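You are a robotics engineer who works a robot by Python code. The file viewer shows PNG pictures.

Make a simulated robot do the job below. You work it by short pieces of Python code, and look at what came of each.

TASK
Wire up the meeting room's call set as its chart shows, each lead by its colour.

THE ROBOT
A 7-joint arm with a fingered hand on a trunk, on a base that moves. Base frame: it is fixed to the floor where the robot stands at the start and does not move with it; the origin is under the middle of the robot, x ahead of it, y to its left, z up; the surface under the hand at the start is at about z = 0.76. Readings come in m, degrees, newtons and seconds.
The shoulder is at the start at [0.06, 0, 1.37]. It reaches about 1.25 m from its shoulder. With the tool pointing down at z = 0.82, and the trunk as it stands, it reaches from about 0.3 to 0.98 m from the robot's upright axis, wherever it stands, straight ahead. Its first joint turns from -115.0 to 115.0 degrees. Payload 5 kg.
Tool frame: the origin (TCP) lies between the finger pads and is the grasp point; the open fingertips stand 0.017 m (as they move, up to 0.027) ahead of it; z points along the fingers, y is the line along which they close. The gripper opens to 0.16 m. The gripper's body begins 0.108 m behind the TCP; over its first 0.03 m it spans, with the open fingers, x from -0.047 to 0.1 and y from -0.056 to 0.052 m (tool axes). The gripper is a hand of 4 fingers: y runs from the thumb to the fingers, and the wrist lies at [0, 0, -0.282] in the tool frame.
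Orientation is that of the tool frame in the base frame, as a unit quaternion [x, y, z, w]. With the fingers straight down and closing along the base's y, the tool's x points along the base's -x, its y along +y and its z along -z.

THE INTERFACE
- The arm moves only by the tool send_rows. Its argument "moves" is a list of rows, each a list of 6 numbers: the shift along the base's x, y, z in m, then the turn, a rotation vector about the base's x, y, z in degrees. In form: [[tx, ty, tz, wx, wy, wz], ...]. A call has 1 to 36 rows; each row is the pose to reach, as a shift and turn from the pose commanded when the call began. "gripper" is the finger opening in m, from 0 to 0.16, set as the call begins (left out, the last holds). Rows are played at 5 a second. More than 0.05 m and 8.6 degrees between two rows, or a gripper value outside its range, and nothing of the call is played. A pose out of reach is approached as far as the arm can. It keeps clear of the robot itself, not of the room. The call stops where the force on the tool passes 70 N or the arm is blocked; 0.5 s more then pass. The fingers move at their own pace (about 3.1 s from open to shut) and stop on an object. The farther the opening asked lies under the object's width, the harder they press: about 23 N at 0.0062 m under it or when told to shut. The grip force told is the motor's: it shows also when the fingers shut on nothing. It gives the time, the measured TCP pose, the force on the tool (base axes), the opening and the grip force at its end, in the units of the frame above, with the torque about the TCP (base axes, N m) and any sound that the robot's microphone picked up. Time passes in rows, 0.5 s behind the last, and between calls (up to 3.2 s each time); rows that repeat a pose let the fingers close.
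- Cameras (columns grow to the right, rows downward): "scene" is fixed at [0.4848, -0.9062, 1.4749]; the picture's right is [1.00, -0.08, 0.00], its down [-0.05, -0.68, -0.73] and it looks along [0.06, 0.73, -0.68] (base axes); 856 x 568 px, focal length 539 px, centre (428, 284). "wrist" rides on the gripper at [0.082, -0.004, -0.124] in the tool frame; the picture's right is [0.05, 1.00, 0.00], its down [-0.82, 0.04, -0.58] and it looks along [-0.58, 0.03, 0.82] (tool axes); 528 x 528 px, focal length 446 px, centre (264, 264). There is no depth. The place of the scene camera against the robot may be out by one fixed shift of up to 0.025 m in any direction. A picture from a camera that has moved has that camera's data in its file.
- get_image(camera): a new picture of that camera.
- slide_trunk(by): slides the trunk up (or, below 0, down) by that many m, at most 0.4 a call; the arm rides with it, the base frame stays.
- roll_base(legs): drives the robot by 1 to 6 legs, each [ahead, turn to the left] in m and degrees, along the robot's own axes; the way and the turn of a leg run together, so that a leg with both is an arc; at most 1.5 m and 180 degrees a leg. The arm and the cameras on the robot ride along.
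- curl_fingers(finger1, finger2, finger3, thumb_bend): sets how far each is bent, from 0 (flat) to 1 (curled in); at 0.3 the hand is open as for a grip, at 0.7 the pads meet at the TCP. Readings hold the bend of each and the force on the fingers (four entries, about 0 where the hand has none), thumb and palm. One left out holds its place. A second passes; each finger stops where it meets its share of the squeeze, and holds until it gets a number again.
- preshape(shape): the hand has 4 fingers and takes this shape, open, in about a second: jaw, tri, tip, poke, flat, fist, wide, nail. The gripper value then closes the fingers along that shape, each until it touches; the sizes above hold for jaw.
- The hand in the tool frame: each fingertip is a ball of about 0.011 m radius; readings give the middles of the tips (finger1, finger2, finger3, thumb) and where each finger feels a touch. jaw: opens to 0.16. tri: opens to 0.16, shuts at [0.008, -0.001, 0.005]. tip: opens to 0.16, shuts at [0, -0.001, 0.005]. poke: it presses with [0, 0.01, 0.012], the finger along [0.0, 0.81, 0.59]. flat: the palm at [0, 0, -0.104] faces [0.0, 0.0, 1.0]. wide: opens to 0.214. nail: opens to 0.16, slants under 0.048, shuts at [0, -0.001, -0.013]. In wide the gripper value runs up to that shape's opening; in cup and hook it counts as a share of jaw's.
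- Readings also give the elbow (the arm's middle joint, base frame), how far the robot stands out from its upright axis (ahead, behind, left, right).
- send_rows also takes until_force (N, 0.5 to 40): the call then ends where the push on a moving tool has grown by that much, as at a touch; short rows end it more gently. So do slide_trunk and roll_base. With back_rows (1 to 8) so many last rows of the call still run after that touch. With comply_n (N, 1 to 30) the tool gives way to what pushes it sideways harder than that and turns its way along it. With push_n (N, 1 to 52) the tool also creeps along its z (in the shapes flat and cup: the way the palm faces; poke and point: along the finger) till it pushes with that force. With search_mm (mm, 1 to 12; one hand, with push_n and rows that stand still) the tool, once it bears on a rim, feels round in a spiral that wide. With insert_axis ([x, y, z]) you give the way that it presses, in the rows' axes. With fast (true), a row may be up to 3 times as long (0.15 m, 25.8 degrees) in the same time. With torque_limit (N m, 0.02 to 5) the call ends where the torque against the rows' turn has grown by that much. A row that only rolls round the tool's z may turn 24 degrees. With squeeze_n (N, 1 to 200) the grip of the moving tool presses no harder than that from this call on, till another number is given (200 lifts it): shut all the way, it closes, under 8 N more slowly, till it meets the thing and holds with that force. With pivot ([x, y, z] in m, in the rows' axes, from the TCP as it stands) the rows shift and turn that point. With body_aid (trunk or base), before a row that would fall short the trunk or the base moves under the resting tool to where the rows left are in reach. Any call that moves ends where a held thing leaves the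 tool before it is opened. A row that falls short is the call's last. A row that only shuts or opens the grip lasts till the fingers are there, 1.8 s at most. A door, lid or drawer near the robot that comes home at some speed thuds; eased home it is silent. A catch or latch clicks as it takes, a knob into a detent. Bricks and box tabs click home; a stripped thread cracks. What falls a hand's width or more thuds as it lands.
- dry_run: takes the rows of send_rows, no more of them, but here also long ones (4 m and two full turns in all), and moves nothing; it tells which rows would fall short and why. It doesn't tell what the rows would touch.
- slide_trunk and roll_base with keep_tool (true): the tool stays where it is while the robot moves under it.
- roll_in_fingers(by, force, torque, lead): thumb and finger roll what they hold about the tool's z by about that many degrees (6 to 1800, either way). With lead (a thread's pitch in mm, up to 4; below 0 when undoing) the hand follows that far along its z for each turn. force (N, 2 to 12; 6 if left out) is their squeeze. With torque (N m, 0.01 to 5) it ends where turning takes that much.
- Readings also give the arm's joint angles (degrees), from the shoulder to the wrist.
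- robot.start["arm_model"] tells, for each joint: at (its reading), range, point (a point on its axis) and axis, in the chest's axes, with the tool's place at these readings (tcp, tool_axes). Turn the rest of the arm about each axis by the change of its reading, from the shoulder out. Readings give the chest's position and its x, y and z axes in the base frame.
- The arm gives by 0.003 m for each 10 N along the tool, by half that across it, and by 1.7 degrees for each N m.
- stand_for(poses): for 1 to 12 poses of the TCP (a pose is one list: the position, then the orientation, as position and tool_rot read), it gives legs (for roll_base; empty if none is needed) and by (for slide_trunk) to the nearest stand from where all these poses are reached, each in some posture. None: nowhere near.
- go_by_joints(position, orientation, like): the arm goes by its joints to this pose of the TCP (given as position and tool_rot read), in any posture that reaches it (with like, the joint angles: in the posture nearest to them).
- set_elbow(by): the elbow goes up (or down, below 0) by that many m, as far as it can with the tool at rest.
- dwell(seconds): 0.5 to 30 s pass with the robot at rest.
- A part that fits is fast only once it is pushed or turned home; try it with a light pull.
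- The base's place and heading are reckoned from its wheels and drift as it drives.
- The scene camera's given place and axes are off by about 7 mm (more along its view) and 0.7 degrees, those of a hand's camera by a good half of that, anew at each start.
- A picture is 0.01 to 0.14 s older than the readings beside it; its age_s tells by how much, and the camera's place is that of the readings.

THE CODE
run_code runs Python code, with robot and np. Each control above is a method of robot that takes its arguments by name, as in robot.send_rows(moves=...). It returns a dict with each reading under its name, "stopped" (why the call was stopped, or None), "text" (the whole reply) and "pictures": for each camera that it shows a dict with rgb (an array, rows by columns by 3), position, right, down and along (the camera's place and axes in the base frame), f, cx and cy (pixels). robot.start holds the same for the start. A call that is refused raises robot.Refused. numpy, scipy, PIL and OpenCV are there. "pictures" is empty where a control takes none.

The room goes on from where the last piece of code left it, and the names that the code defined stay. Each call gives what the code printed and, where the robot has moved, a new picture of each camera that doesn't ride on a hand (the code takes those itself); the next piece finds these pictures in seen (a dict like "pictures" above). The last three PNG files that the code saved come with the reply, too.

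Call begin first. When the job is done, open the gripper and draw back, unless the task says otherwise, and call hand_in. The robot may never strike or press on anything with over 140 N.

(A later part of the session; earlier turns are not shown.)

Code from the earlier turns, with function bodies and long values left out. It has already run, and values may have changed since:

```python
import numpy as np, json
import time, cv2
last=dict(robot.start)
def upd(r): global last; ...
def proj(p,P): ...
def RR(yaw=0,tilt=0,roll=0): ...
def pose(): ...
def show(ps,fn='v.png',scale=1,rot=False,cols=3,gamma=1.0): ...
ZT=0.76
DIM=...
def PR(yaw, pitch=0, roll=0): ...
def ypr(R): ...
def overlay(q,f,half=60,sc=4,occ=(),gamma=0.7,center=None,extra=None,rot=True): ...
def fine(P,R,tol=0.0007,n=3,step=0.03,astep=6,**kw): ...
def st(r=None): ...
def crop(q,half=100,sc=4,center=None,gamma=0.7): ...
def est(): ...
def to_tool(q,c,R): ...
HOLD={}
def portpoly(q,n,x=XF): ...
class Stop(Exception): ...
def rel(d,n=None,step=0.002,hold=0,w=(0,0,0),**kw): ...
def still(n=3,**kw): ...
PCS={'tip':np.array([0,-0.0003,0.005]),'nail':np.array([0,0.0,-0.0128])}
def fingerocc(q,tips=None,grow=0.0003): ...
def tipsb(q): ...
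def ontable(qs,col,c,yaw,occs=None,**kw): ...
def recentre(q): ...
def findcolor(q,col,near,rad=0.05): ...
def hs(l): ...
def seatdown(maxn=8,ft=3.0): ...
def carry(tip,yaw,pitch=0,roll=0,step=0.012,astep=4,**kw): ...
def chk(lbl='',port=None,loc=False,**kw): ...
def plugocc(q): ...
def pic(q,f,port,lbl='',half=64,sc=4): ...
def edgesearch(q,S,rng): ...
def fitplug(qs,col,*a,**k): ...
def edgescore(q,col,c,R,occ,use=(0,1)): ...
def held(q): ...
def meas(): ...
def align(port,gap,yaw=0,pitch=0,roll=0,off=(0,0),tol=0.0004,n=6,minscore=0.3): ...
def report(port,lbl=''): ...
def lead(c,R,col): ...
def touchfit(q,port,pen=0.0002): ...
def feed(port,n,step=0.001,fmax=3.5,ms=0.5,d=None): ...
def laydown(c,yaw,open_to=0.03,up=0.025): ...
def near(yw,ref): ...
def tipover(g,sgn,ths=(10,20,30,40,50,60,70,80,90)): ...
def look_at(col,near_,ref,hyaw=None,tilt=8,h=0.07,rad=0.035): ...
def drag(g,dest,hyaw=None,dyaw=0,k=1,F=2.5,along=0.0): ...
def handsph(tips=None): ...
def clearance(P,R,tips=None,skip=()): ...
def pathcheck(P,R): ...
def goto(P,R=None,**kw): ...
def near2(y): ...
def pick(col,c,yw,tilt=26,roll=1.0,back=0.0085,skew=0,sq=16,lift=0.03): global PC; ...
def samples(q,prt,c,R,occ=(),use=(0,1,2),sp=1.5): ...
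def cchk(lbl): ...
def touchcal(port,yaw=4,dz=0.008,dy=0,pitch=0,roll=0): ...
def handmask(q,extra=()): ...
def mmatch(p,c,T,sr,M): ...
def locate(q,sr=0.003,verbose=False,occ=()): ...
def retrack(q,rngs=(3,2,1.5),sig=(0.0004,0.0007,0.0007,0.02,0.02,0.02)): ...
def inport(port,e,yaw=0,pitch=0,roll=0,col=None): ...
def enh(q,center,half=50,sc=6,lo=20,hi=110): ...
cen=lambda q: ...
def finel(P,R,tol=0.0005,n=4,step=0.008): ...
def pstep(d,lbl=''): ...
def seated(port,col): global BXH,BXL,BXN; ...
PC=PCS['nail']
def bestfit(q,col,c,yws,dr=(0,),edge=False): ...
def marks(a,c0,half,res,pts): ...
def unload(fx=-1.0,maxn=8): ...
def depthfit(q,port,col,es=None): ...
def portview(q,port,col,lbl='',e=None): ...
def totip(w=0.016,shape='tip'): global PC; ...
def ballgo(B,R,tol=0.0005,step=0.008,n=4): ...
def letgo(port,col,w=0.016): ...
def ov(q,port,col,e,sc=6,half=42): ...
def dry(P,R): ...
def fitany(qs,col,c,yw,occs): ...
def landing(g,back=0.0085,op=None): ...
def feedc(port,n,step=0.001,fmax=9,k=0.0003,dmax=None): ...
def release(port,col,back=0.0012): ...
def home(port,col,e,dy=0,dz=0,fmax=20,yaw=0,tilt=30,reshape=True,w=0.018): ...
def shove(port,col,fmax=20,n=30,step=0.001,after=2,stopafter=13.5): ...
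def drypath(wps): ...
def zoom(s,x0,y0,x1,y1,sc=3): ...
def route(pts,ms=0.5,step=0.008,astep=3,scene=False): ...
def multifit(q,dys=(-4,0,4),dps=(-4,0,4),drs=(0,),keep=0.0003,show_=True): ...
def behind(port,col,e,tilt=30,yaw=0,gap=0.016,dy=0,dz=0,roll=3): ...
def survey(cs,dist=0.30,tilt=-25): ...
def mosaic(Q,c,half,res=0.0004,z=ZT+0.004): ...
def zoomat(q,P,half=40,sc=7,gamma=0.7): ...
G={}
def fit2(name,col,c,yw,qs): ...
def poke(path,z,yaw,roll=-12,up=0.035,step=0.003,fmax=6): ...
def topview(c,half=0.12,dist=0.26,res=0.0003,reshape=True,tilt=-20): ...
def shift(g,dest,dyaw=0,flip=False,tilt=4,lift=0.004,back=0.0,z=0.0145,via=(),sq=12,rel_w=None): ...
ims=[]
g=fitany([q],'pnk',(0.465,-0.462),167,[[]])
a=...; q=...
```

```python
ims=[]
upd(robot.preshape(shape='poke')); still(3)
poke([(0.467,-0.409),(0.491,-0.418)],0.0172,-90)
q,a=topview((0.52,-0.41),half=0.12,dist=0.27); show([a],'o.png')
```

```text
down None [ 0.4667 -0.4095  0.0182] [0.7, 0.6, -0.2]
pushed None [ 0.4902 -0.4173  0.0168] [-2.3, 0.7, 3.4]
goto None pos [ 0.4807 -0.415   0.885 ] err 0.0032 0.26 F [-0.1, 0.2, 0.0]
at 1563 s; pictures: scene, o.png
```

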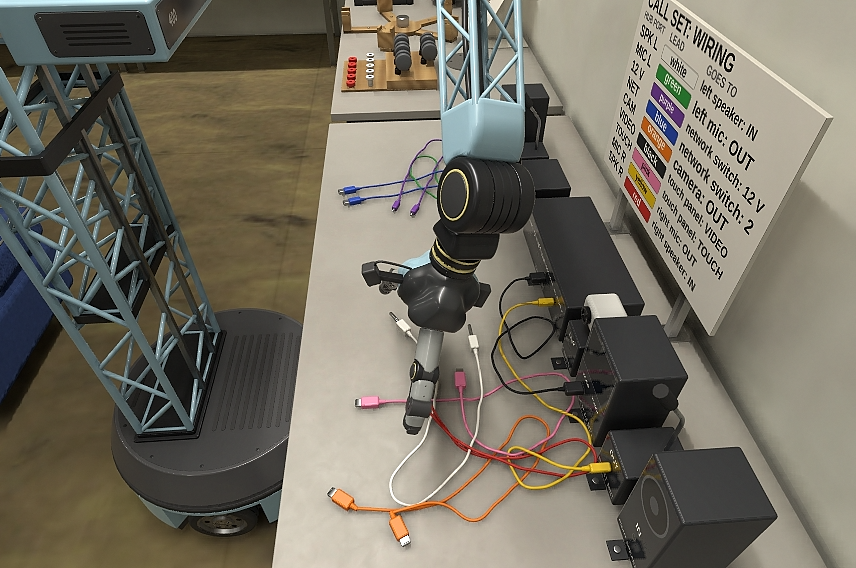

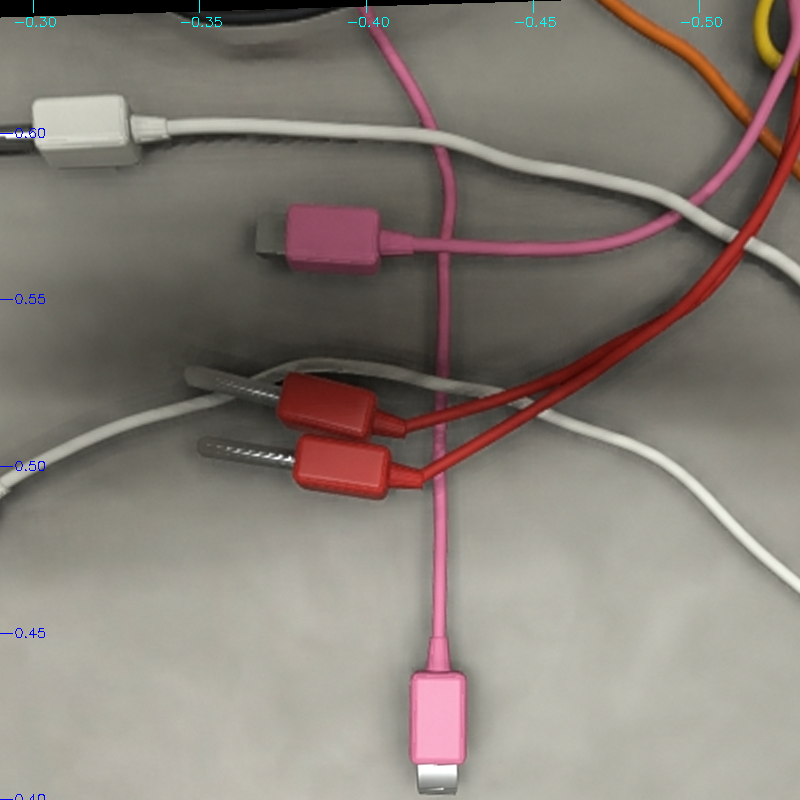

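```python
ims=[]
q,a=topview((0.50,-0.30),half=0.09,dist=0.27,reshape=False)
c,yw=findcolor(q,'wht',(0.487,-0.275),0.03) if False else ((0.487,-0.277),122)
g=bestfit(q,'wht',c,[115,125],(-0.004,0,0.004)); 
show([a,overlay(q,g,60,4)],'o.png')
```

```text
wht [ 0.4828 -0.2716  0.767 ] [121.5   0.1  -0. ] 0.81
at 1566 s; pictures: scene, o.png
```

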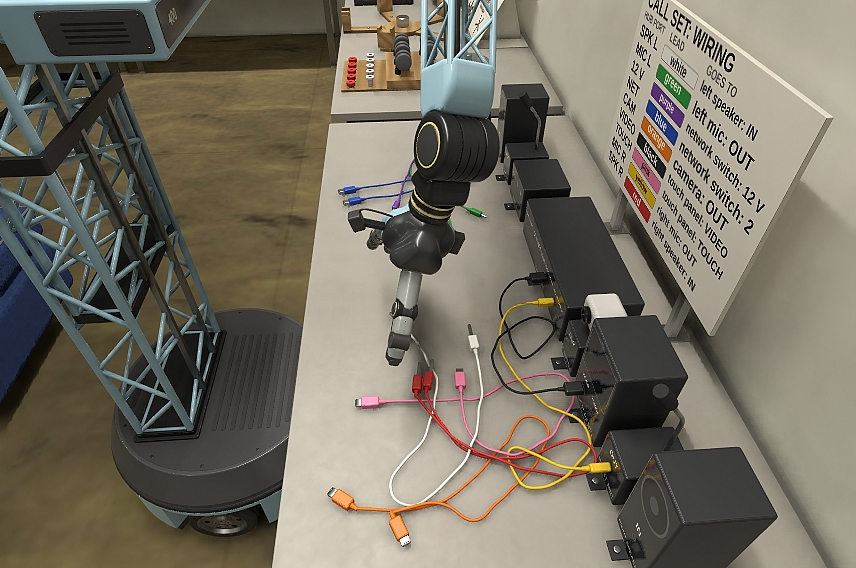

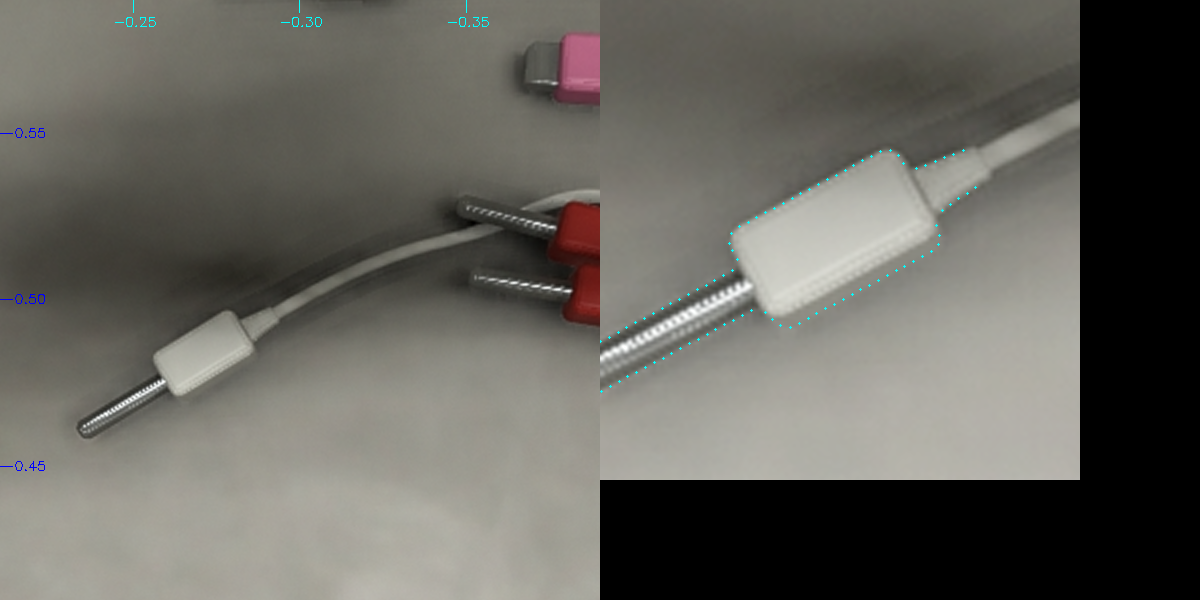

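```python
ims=[]
totip(0.024)
goto(np.array([0.49,-0.28,0.87]),RR(60,4,0),step=0.02)
try: shift(g,(0.553,-0.268),dyaw=-38,z=0.0146,back=0.002,lift=0.03,via=[((0.52,-0.266),-22),((0.575,-0.272),-52)])
finally:
    q,a=topview((0.53,-0.37),half=0.13,dist=0.28); show([a],'o.png'); show(ims)
```

```text
wht flat [ 0.4831 -0.2719  0.7679] [121.1   0.1   0. ] scores [0.84]
heights [32.9 13.4 37.1 16.2] touch
grip [0.0, 10.5, 0.0, 0.0, 10.9, 0.0]
moved [-0.1, -0.4, -0.4] [0.1, 10.4, 0.0, 0.0, 10.5, 0.0]
moved [0.3, -1.0, -0.7] [0.0, 10.5, 0.0, 0.1, 10.5, 0.0]
moved [-0.3, 0.6, -0.4] [0.0, 10.5, 0.0, 0.0, 10.5, 0.1]
at 1608 s; pictures: scene, o.png, v.png
```

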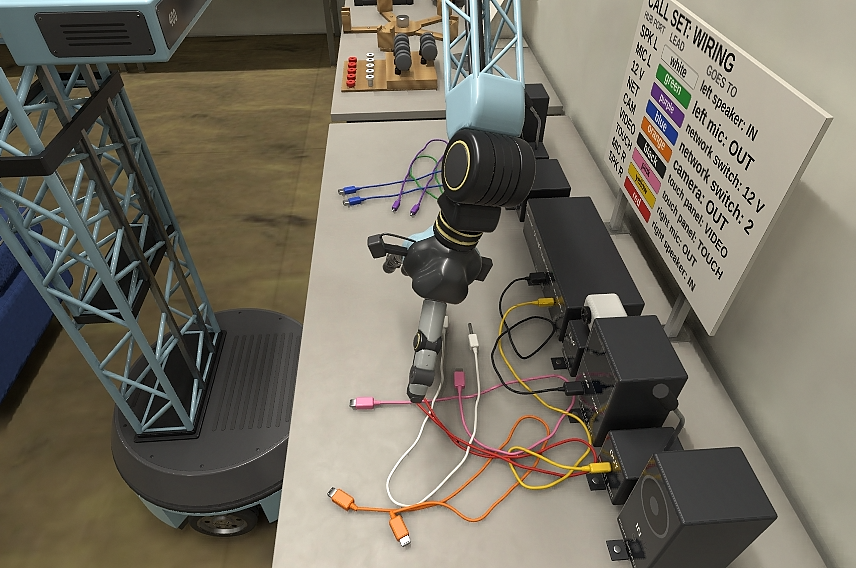

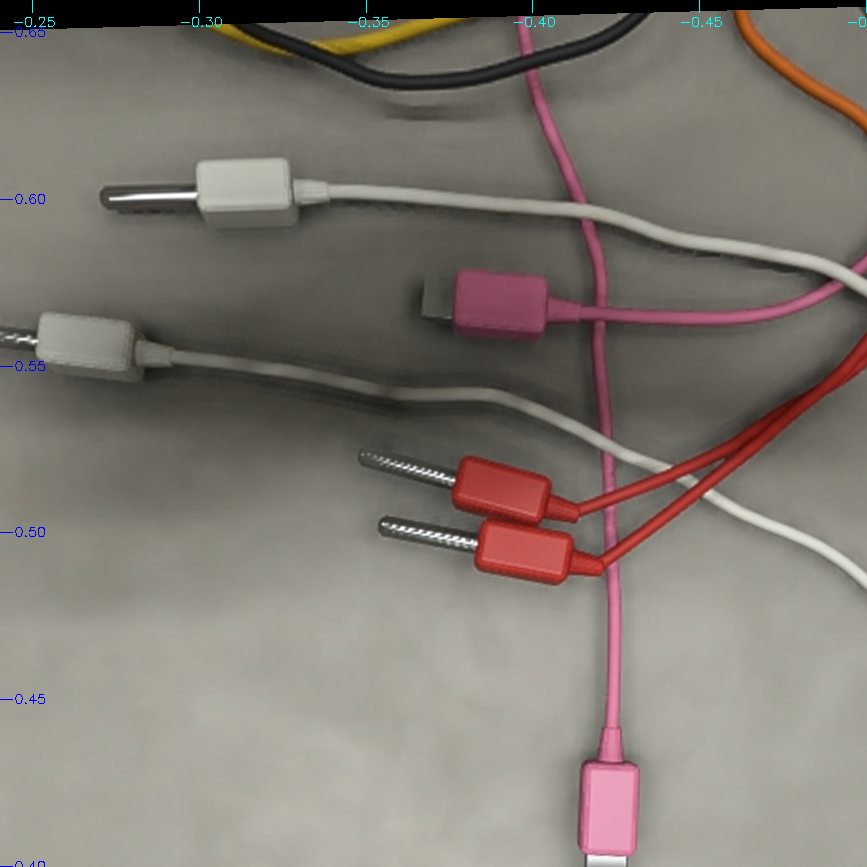

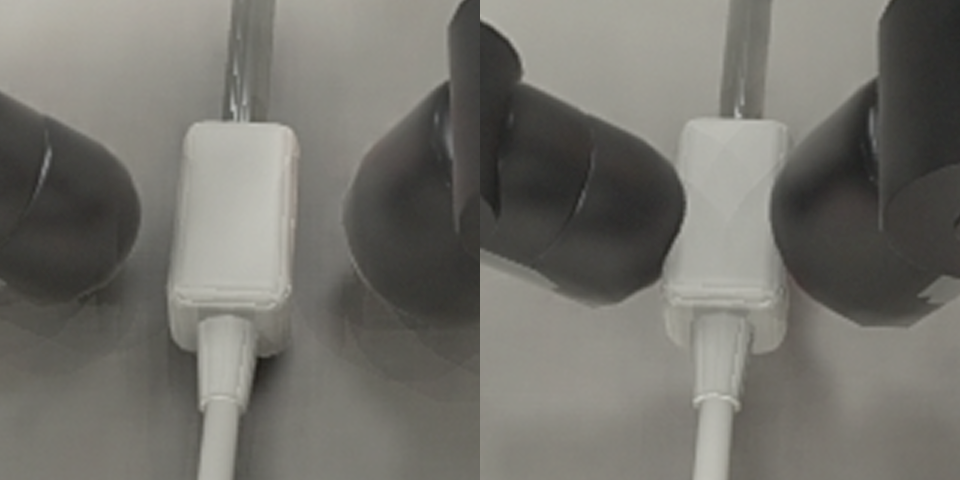

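```python
ims=[]
upd(robot.preshape(shape='poke')); still(3)
poke([(0.5095,-0.328),(0.5095,-0.344),(0.506,-0.353),(0.492,-0.364),(0.468,-0.376)],0.0152,0,roll=-12,step=0.002)
q,a=topview((0.50,-0.41),half=0.12,dist=0.27); show([a],'o.png')
```

```text
down None [ 0.5092 -0.3293  0.0152] [-0.5, -0.4, -0.5]
pushed None [ 0.5092 -0.3438  0.0157] [0.8, 0.9, -0.5]
pushed None [ 0.506  -0.353   0.0153] [-0.3, -1.5, 0.0]
pushed None [ 0.4932 -0.3638  0.0153] [-0.4, -1.0, -0.2]
pushed None [ 0.4667 -0.3763  0.015 ] [-0.5, 0.8, 0.5]
at 1634 s; pictures: scene, o.png
```

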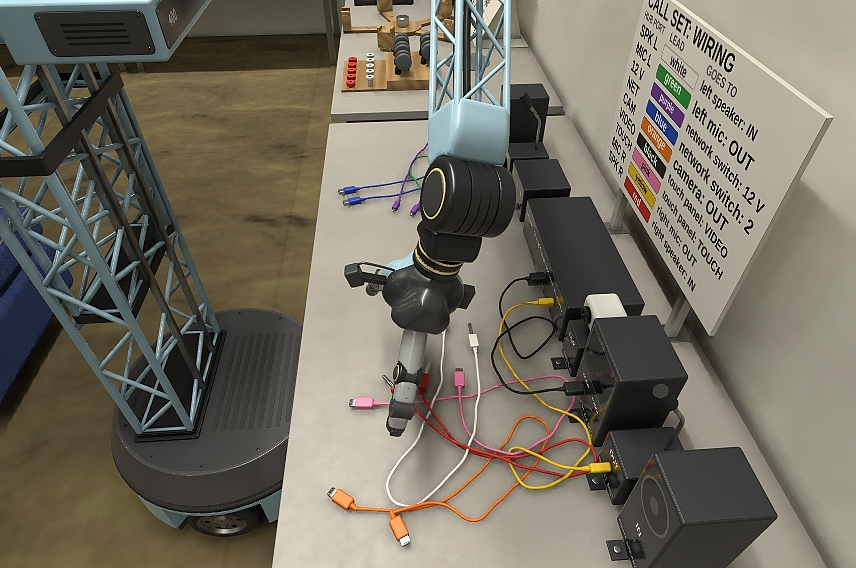

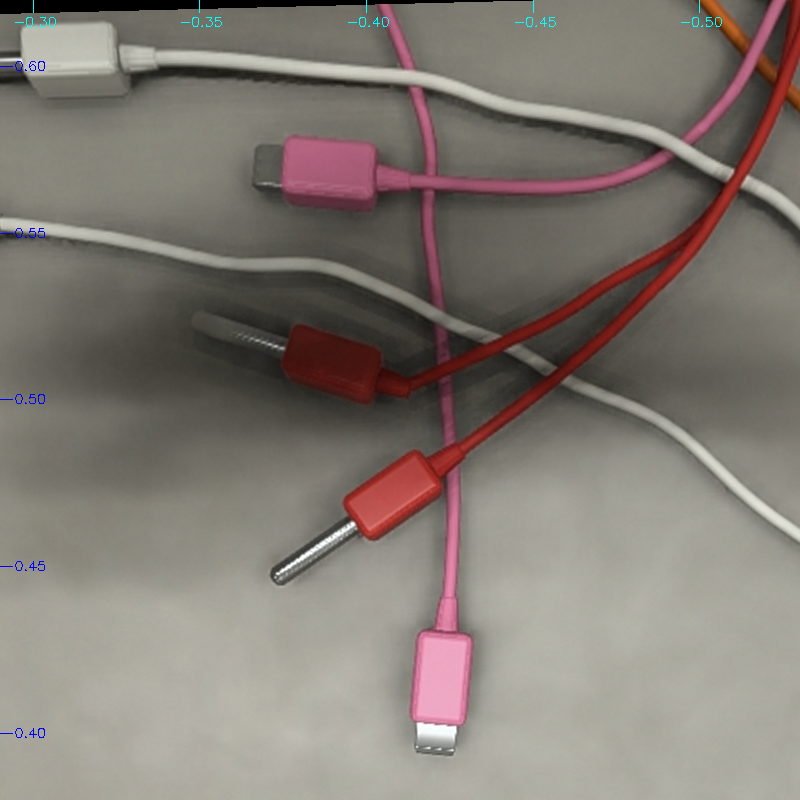

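```python
ims=[]
g=fitany([q],'red',(0.471,-0.408),128,[[]]); G['rR']=g
q2,a2=topview((0.56,-0.70),half=0.12,dist=0.27,reshape=False); show([a2,overlay(q,g,60,4)],'o.png')
```

```text
red flat [ 0.4712 -0.4075  0.7665] [124.6   0.   -0.3] scores [0.89]
at 1638 s; pictures: scene, o.png
```

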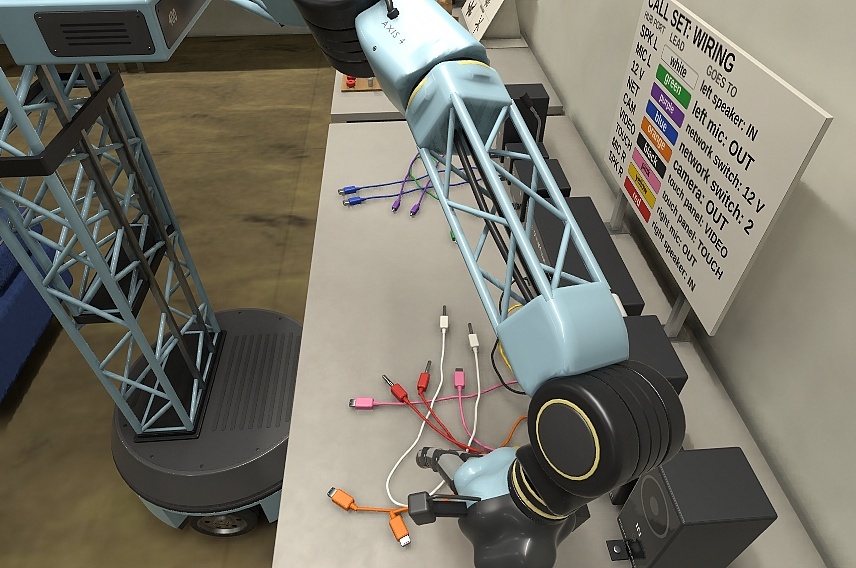

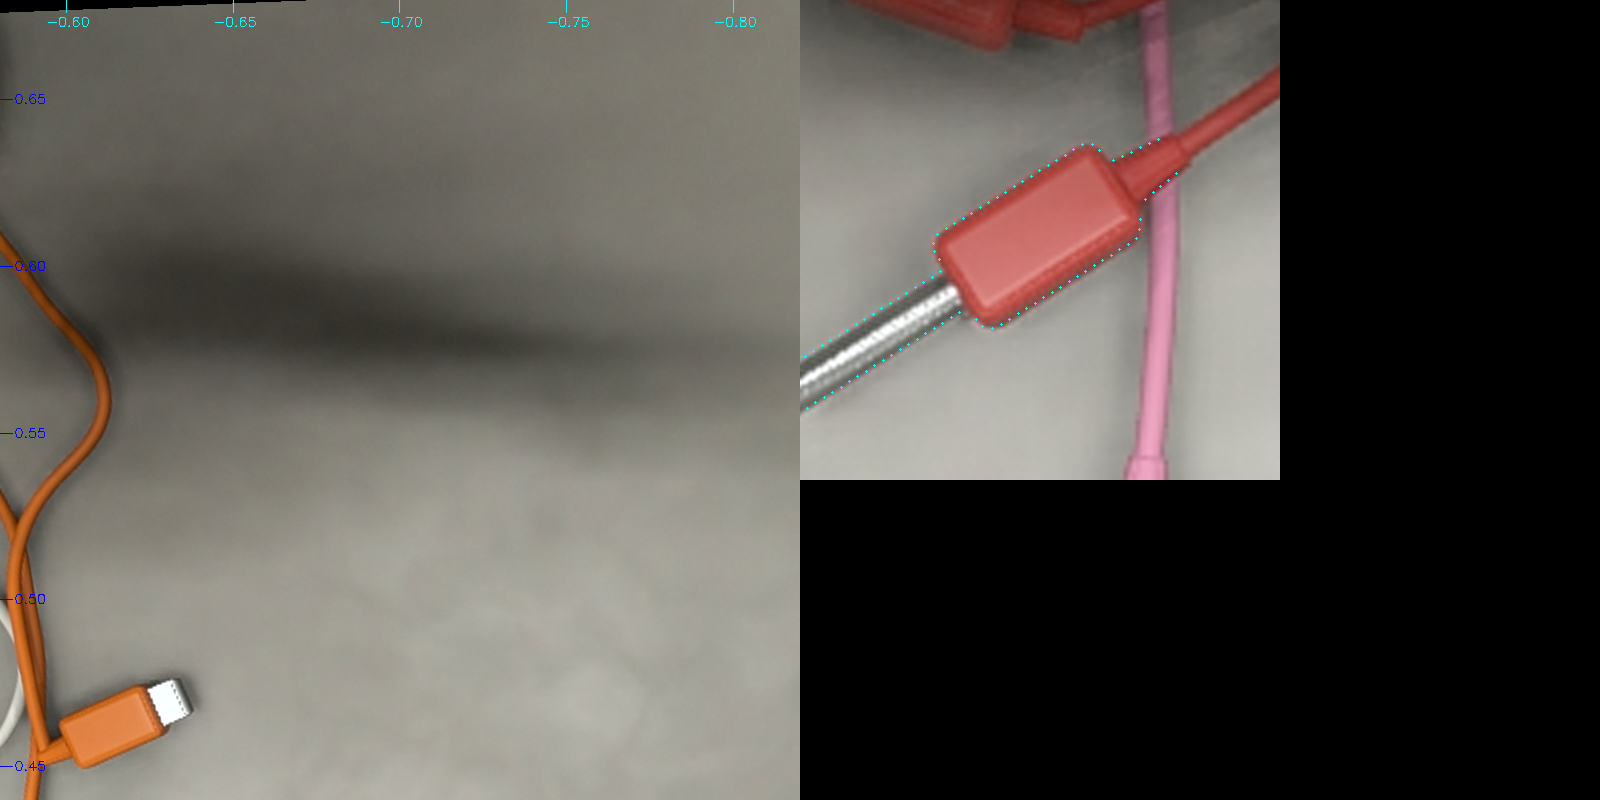

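```python
ims=[]
goto(np.array([0.50,-0.50,0.90]),RR(-30,4,0),step=0.03)
totip(0.022)
try: shift(g,(0.567,-0.712),dyaw=145,flip=True,z=0.0155,back=0.0,lift=0.04,via=[((0.444,-0.472),25),((0.435,-0.551),60),((0.458,-0.626),90),((0.51,-0.684),120)])
finally:
    q,a=topview((0.56,-0.60),half=0.17,dist=0.34,res=0.0004); show([a],'o.png'); show(ims)
```

```text
goto None pos [ 0.5    -0.4994  0.8958] err 0.0042 0.35 F [-0.5, -0.5, -0.7]
red flat [ 0.4703 -0.4075  0.7676] [124.5   0.    0.4] scores [0.94]
heights [34.1 15.1 36.3 18.7] touch
grip [0.0, 11.3, 0.0, 0.0, 10.9, 0.1]
moved [-0.9, -0.4, 0.9] [0.0, 11.4, 0.0, 0.0, 11.0, 0.0]
moved [0.4, 0.8, -0.5] [0.0, 11.4, 0.0, 0.0, 11.1, 0.1]
moved [-0.3, 0.7, 0.3] [0.0, 11.4, 0.1, 0.0, 10.9, 0.1]
goto stopped in row 11: the held thing left the tool; the commanded pose is now the measured one pos [ 0.4899 -0.6627  0.8217] err 0.0292 11.11 F [-0.7, -0.2, -0.6]
t 1670.8 pos [0.4899, -0.6627, 0.8217] F [-0.7, -0.2, -0.6] w 0.127 gf 0.0 ff [0.1, 0.0, 0.1, 0.0, 0.1, 0.0] tips [-0.0006, 0.0055, 0.0028] [-0.0006, -0.0132, 0.0019] b [0.02, 0.72, 0.1, 0.68] | stopped in row 11: the held thing left the tool; the commanded pose is now the measured one
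Traceback (most recent call last):
  File "code135", line 5, in <module>
    try: shift(g,(0.567,-0.712),dyaw=145,flip=True,z=0.0155,back=0.0,lift=0.04,via=[((0.444,-0.472),25),((0.435,-0.551),60),((0.458,-0.626),90),((0.51,-0.684),120)])
         ~~~~~^^^^^^^^^^^^^^^^^^^^^^^^^^^^^^^^^^^^^^^^^^^^^^^^^^^^^^^^^^^^^^^^^^^^^^^^^^^^^^^^^^^^^^^^^^^^^^^^^^^^^^^^^^^^^^^^^^^^^^^^^^^^^^^^^^^^^^^^^^^^^^^^^^^^^^^
  File "code128", line 16, in shift
    goto(G2-R2@pc,R2,step=0.006,astep=2.5); print('moved',last['contact_force'],last['finger forces'])
    ~~~~^^^^^^^^^^^^^^^^^^^^^^^^^^^^^^^^^^
  File "code67", line 37, in goto
    if r['stopped'] and 'until_force' not in kw: st(r); raise Stop(r['stopped'])
                                                        ^^^^^^^^^^^^^^^^^^^^^^^^
Stop: stopped in row 11: the held thing left the tool; the commanded pose is now the measured one
at 1676 s; pictures: scene, o.png, v.png
```

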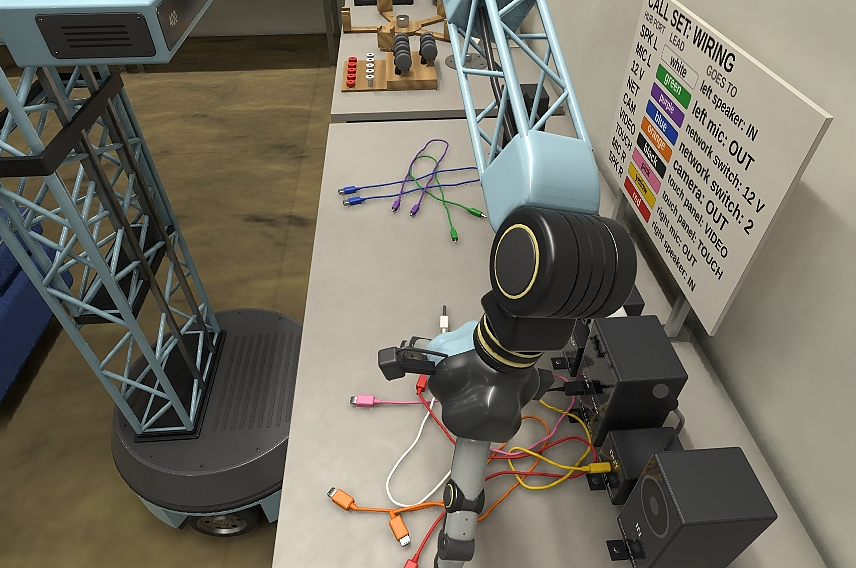

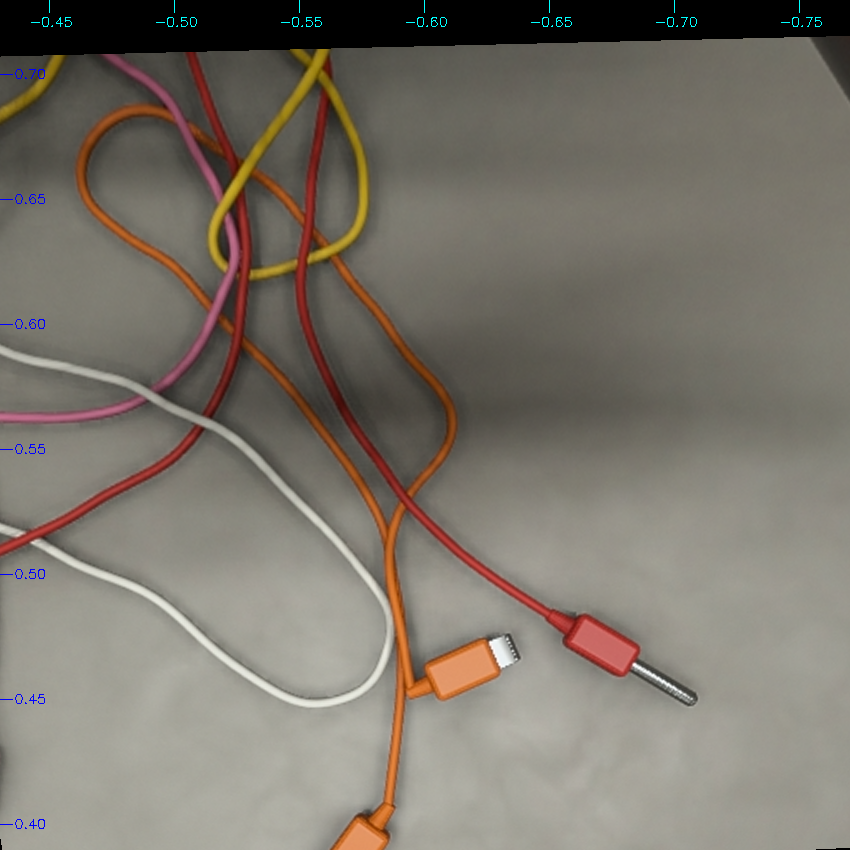

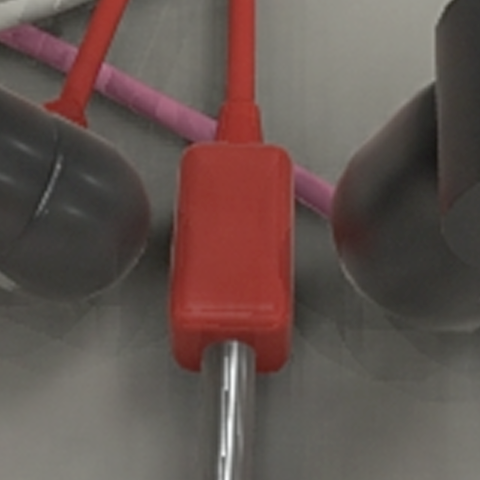

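```python
ims=[]
g=fitany([q],'red',(0.471,-0.671),-120,[[]])
goto(np.array([0.50,-0.62,0.90]),RR(-60,4,0),step=0.03)
totip(0.0245,'nail')
goto(np.array([0.49,-0.65,0.86]),RR(-118,15,0),step=0.03)
def pick(col,c,yw,tilt=26,roll=1.0,back=0.0085,skew=0,sq=16,lift=0.03,ms=0.7):
    global PC; PC=PCS['nail']; yw=near2(yw)
    R=RR(yw+skew,tilt,roll); G=np.array([c[0],c[1],ZT+0.0133])+PR(yw)@[-back,0,0]
    q=fine(G+[0,0,0.022]-R@PC,R,step=0.02,n=1)
    f=fitany([q],col,c,yw,[fingerocc(q)])
    if f['score']<ms or f['edge']: ims.append(overlay(q,f,80,3,fingerocc(q))); raise Stop('plug not as expected')
    yw=near2(ypr(f['R'])[0]); R=RR(yw+skew,tilt,roll); G=f['c']+PR(yw)@[-back,0,0]; G[2]=ZT+0.0133
    q=fine(G+[0,0,0.010]-R@PC,R,tol=0.0007)
    rel([0,0,-0.008],step=0.002,hold=1); q=seatdown(ft=2.0)
    for i in range(3):
        f=ontable([q],col,f['c'],yw,[fingerocc(q)],use=(0,1)); B=np.round(1000*(tipsb(q)[[1,3]]-f['c'])@f['R'],1); print('balls in plug',B.tolist())
        ex=-back-B[:,0].mean()/1000; ey=-0.5*((B[0,1]-11)+(B[1,1]+12.5))/1000
        if (abs(ex)<0.0011 and abs(ey)<0.002) or i==2: break
        rel([0,0,0.003],n=1); rel(PR(yw)@[ex,ey,0],n=2,hold=2); rel([0,0,-0.002],n=1,hold=2); q=seatdown(ft=2.0)
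    HOLD['col']=col; HOLD['c'],HOLD['R']=to_tool(q,f['c'],f['R']); HOLD['q0']=q; HOLD['f0']=f
    ims.append(overlay(q,f,80,3,fingerocc(q)))
    if B[:,2].max()+DIM[col][1]*500>15.5: raise Stop('pinch sits too high')
    still(10,gripper=0.0,squeeze_n=sq); print('shut',last['finger forces'],last['gripper_width'])
    upd(robot.curl_fingers(finger1=0,finger3=0))
    rel([0,0,lift],step=0.004,hold=3); recentre(est()); return chk('lift',use=(0,1),sig=(0.0007,0.001,0.0007,0.04,0.03,0.03))
try: q,f=pick('red',g['c'],ypr(g['R'])[0],tilt=24,skew=3,roll=1.5,back=0.007)
finally: show(ims,'v.png',cols=3); st()
```

```text
red flat [ 0.4725 -0.6695  0.7668] [-120.4    0.     0.2] scores [0.93]
red flat [ 0.4721 -0.6696  0.7672] [-120.6    0.     0.1] scores [0.94]
heights [ 7.4 13.2 32.5 13.3] [5.3, 0.0, 0.0, 0.0, 2.3, 0.0] [1.7, 0.7, 7.6]
red [ 0.4738 -0.6682  0.7671] [-120.8   -0.    -0.1] rms 0.23 129
balls in plug [[-7.5, 24.3, 6.1], [-6.0, -24.7, 6.1]]
shut [5.5, 13.0, 0.0, 0.0, 13.1, 0.0] 0.0098
inhand tip [ 0.4497 -0.707   0.7944] ypr [-120.6    0.6   -3.7] rel hand [ -3.3 -23.3  -6.5] balls in plug [[-6.9, 15.5, 6.0], [-6.6, -17.4, 5.8]] rms 0.25 62
t 1704.2 pos [0.4732, -0.6685, 0.7889] F [-0.1, -0.17, 0.02] w 0.1362 gf 9.8 ff [0.0, 9.6, 0.2, 0.0, 9.5, 0.1] tips [-0.0004, 0.0151, -0.0112] [-0.0003, -0.0177, -0.0144] b [0.0, 0.72, 0.06, 0.58] | touch: [-, [-0.0005, 0.0084, -0.0127], -, [-0.0015, -0.0072, -0.0107]]
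at 1704 s; pictures: scene, v.png
```

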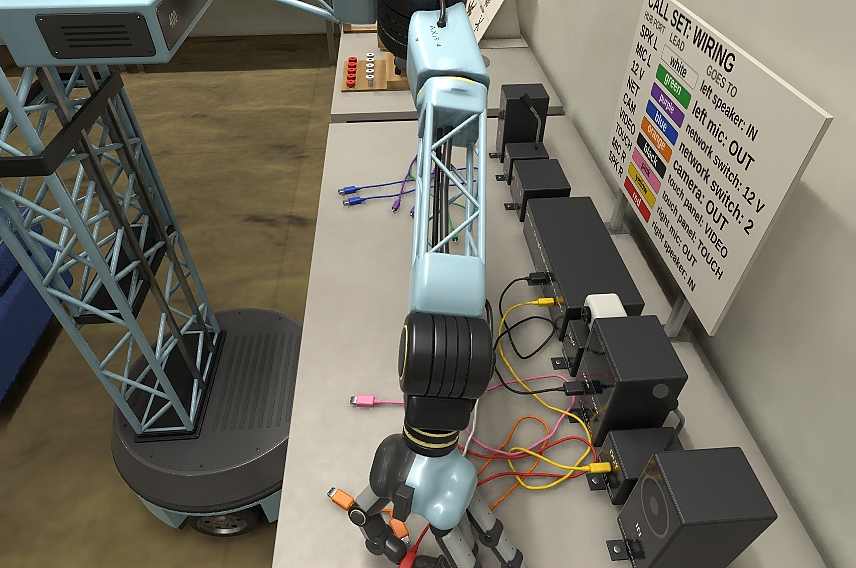

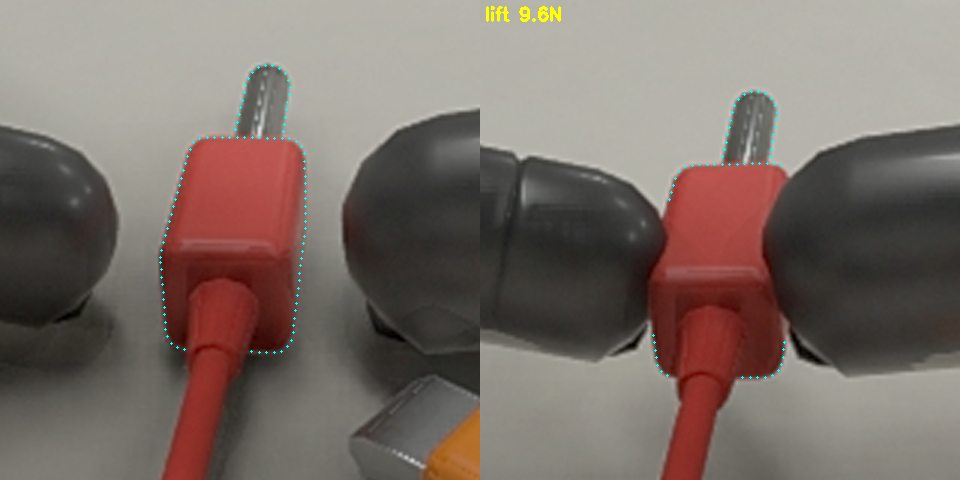

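```python
ims=[]; sc=[]
try:
    route([((0.53,-0.745,0.80),-90),((0.61,-0.745,0.803),-55),((0.675,-0.71,0.805),-25),((0.715,-0.66,0.805),0)])
    q=est(); multifit(q,dys=(-2,0,2),dps=(-2,0,2))
finally: show(ims,'v.png',cols=3); st()
```

```text
-90 0.93 [-0.6, 0.7, -0.2] 9.4 [0.0005, 0.0081, -0.0119] [-0.0006, -0.0063, -0.0111]
-55 0.93 [-0.1, 0.5, 0.4] 9.5 [-0.0006, 0.0081, -0.0119] [-0.0014, -0.0075, -0.0109]
-25 0.92 [-1.1, 0.1, 0.3] 9.5 [0.0, 0.0078, -0.0119] [-0.0013, -0.0066, -0.0112]
0 0.94 [-0.6, 0.9, -0.6] 9.4 [-0.0003, 0.0079, -0.0125] [-0.0009, -0.0066, -0.0113]
   0.958 0.21 [ 0.6722 -0.6591  0.8049] [ 0.1 -0.5  0.3]
   0.957 0.21 [ 0.6723 -0.6591  0.8049] [ 0.2 -0.4  0.5]
   0.957 0.21 [ 0.6723 -0.6591  0.8049] [ 0.2 -0.6  0.4]
   0.956 0.21 [ 0.6723 -0.6591  0.8049] [ 0.  -0.3  0.2]
tip [ 0.7159 -0.6591  0.8045] rel hand [ -3.1 -23.6  -6.4] balls [[-6.9, 15.5, 5.9], [-6.6, -17.5, 5.8]]
t 1714.9 pos [0.6701, -0.658, 0.7982] F [0.14, 0.25, 0.01] w 0.1359 gf 9.5 ff [0.0, 9.4, 0.1, 0.1, 9.5, 0.0] tips [-0.0004, 0.0151, -0.0112] [-0.0003, -0.0177, -0.0144] b [0.0, 0.72, 0.05, 0.58] | touch: [-, [-0.0003, 0.0079, -0.0125], -, [-0.0009, -0.0066, -0.0113]]
at 1715 s; pictures: scene, v.png
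```

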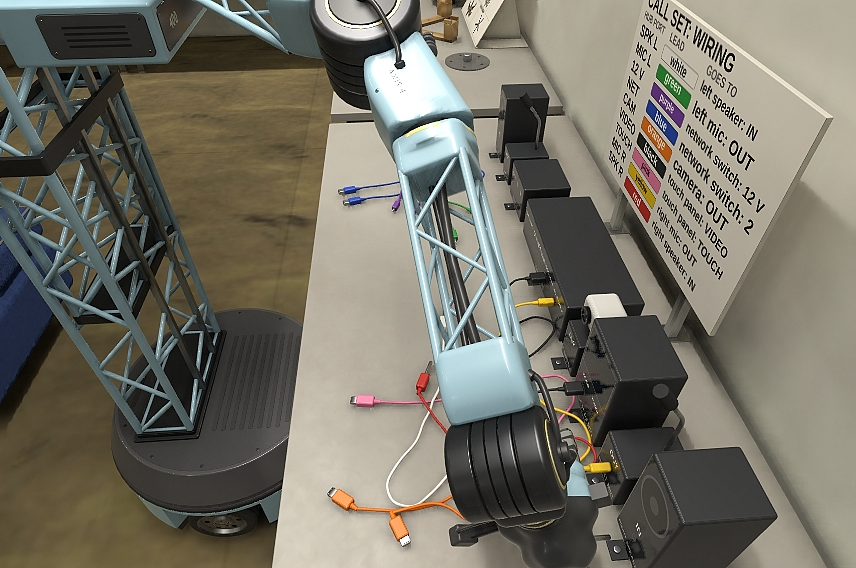

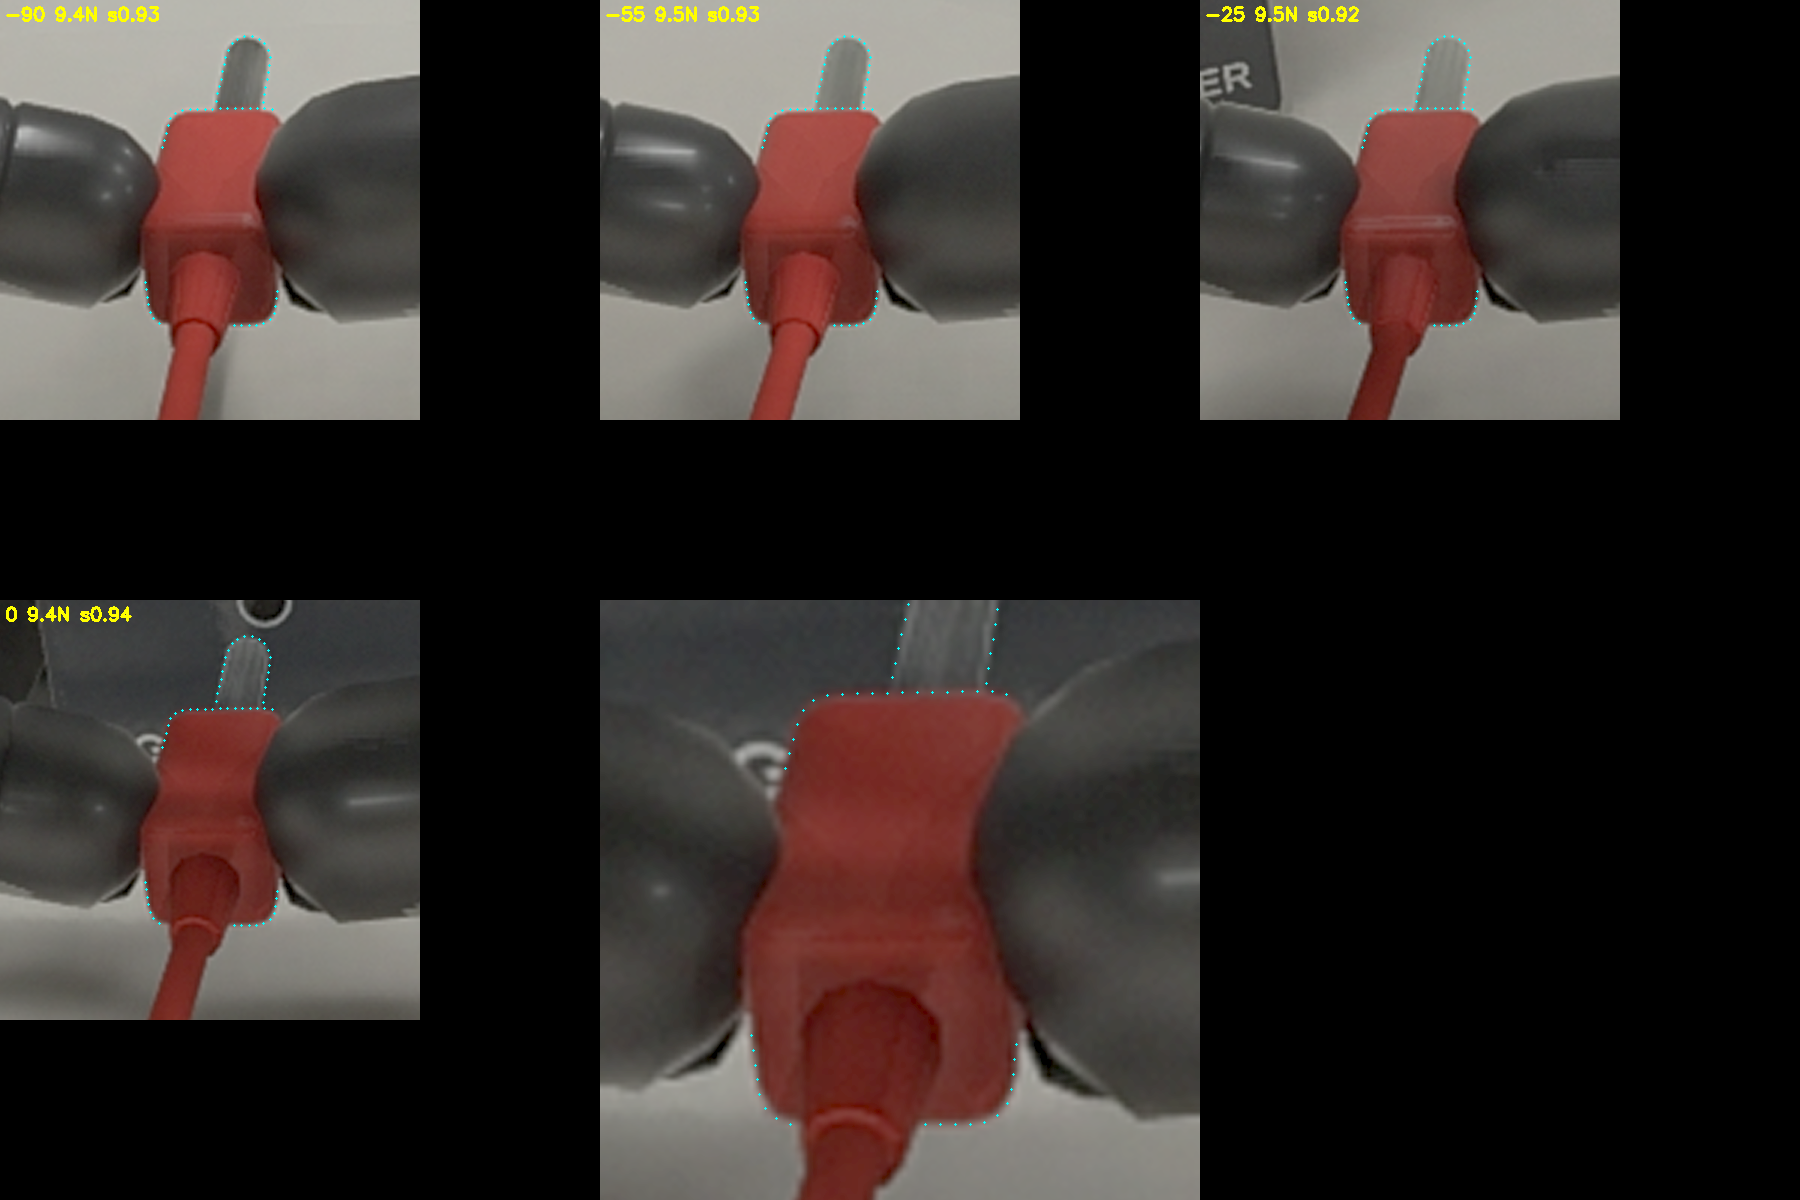

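```python
ims=[]
def pic(q,f,port,lbl='',half=64,sc=4):
    a=overlay(q,f,half,sc,fingerocc(q),center=proj(q,f['c']+f['R'][:,0]*(0.008 if DIM[f['col']][2][0]<0.02 else 0.014)),extra=[(portpoly(q,port),(255,0,0))] if port else None,gamma=0.55)
    cv2.putText(a,'%s %.1fN'%(lbl,last['finger forces'][1]),(5,20),0,0.6,(255,255,0),2); ims.append(a)
try:
    q,f=align('RS',0.008,yaw=0,roll=0,off=(-0.0003,0.0002),n=3,tol=0.001)
    q,f=align('RS',0.002,yaw=0,roll=0,off=(-0.0003,0.0002)); report('RS','al')
    q,f=feedc('RS',7,fmax=2.5)
finally: show(ims,'v.png',cols=3)
```

```text
align 2 [-1.  -0.8 -0.4] [-0.4 -0.4 -0. ] score 0.93
 align 5 [ 0.7 -0.1 -0.2] [-0.4 -0.5  0. ] score 0.93
al depth -2.7 dy -0.2 dz 0.4 ypr [-0.  -0.5  0.4] score 0.94 f3x 0.7265 F [0.02, -0.17, 0.05] ff [0.0, 9.3, 0.0, 0.1, 9.5, 0.1]  
depth -1.3 dy -0.5 dz 0.9 [-0.13, -0.22, 0.01] M [-0.01, -0.03, 0.01] [9.5, 0.0, 0.0, 9.5] score 0.94  
depth -1.0 dy -1.0 dz 0.7 [-0.18, -0.15, -0.02] M [0.01, 0.02, -0.04] [9.4, 0.0, 0.0, 9.5] score 0.93  
depth 0.4 dy -1.2 dz 1.4 [0.0, 0.04, -0.25] M [0.02, -0.01, 0.0] [9.4, 0.0, 0.0, 9.5] score 0.94  
depth 1.1 dy -0.4 dz 1.2 [0.35, -0.13, -0.66] M [-0.02, 0.01, -0.01] [9.3, 0.1, 0.0, 9.5] score 0.94  
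depth 2.3 dy -0.6 dz 0.8 [0.2, -0.2, -0.08] M [0.01, 0.0, -0.03] [9.6, 0.0, 0.1, 9.6] score 0.93  
depth 3.4 dy -0.7 dz 0.8 [-0.27, -0.1, -0.21] M [0.04, -0.02, 0.01] [9.6, 0.1, 0.0, 9.3] score 0.91  
depth 4.9 dy -0.8 dz 0.4 [0.21, 0.51, -0.2] M [0.01, 0.0, 0.02] [9.7, 0.0, 0.0, 9.3] score 0.92
at 1729 s; pictures: scene, v.png
```

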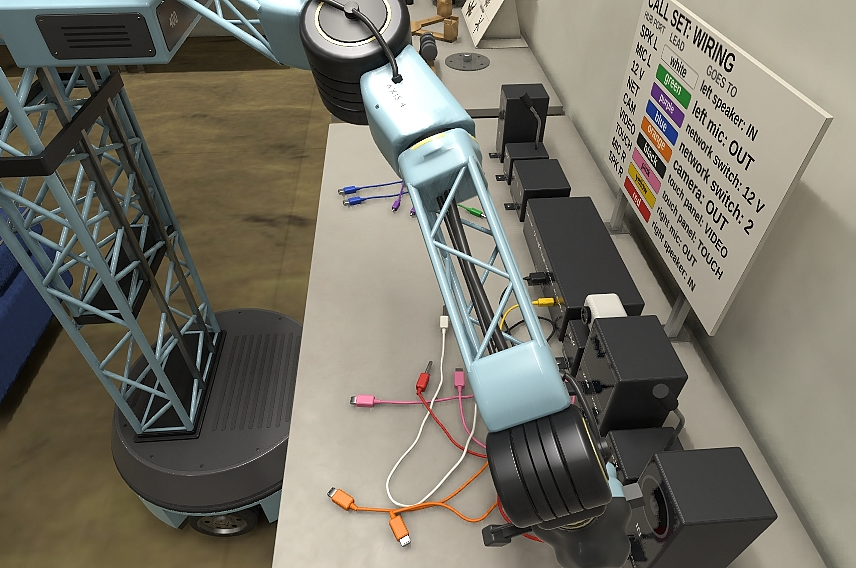

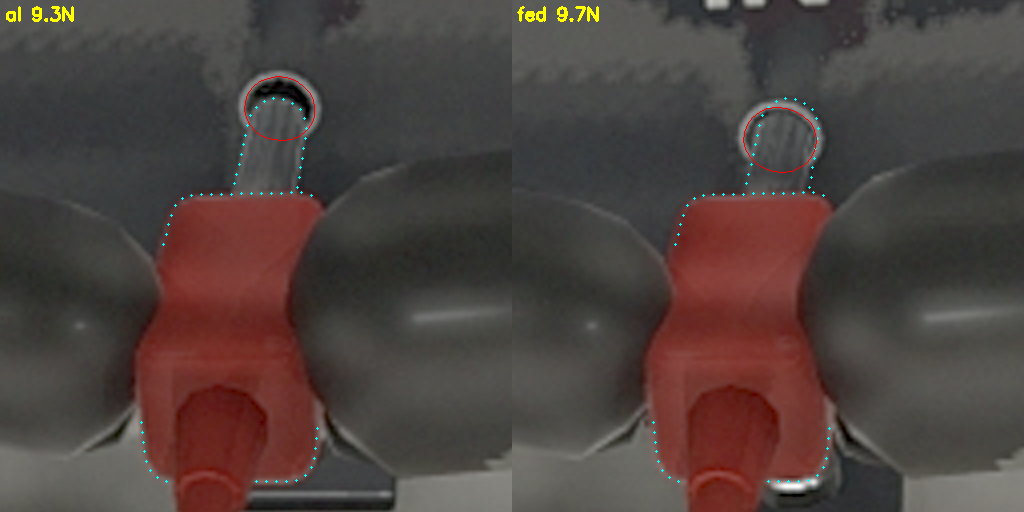

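```python
ims=[]
q,f=feedc('RS',12,step=0.0015,fmax=6,dmax=0.019)
show(ims,'v.png',cols=3); print(clearance(*pose()))
```

```text
depth 6.4 dy -0.9 dz -0.2 [-0.21, 0.69, 0.13] M [0.03, -0.01, 0.03] [9.8, 0.0, 0.0, 9.3] score 0.90  
depth 6.5 dy -1.1 dz 1.0 [-0.04, 0.73, -0.59] M [0.01, 0.0, 0.03] [9.9, 0.1, 0.1, 9.3] score 0.89  
depth 8.8 dy -0.5 dz 0.4 [0.12, 0.46, 0.46] M [0.02, -0.03, 0.02] [9.7, 0.0, 0.0, 9.5] score 0.89  
depth 11.1 dy -0.8 dz 0.9 [-1.86, 0.83, -0.02] M [-0.03, -0.01, 0.03] [10.1, 0.0, 0.1, 9.3] score 0.78  
depth 12.0 dy -0.6 dz 1.0 [-3.92, -0.05, -0.22] M [-0.02, -0.03, 0.02] [10.1, 0.1, 0.1, 9.9] score 0.76  
depth 12.6 dy -0.5 dz 1.0 [-4.35, -0.58, -0.13] M [-0.01, 0.0, 0.02] [10.0, 0.1, 0.0, 10.3] score 0.74  
depth 14.8 dy -0.8 dz 0.9 [-3.61, 0.89, 0.1] M [0.02, -0.07, 0.06] [10.1, 0.1, 0.0, 9.4] score 0.72  
depth 15.7 dy -0.8 dz 1.1 [-3.41, 0.93, -0.11] M [0.04, -0.06, 0.02] [10.1, 0.0, 0.0, 9.9] score 0.71  
depth 16.6 dy -0.7 dz 1.0 [-3.25, -0.08, 0.3] M [-0.01, -0.04, -0.01] [10.0, 0.1, 0.0, 10.2] score 0.71  
depth 17.9 dy -0.6 dz 1.2 [-5.74, 0.12, -1.25] M [0.01, -0.08, 0.0] [10.2, 0.3, 0.1, 10.1] score 0.59  
depth 18.6 dy -0.6 dz 0.8 [-7.39, -0.09, -0.6] M [-0.03, -0.09, 0.08] [10.1, 0.7, 0.0, 10.0] score 0.60  
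(-0.0017, 'f3', 'RM')
at 1739 s; pictures: scene, v.png
```

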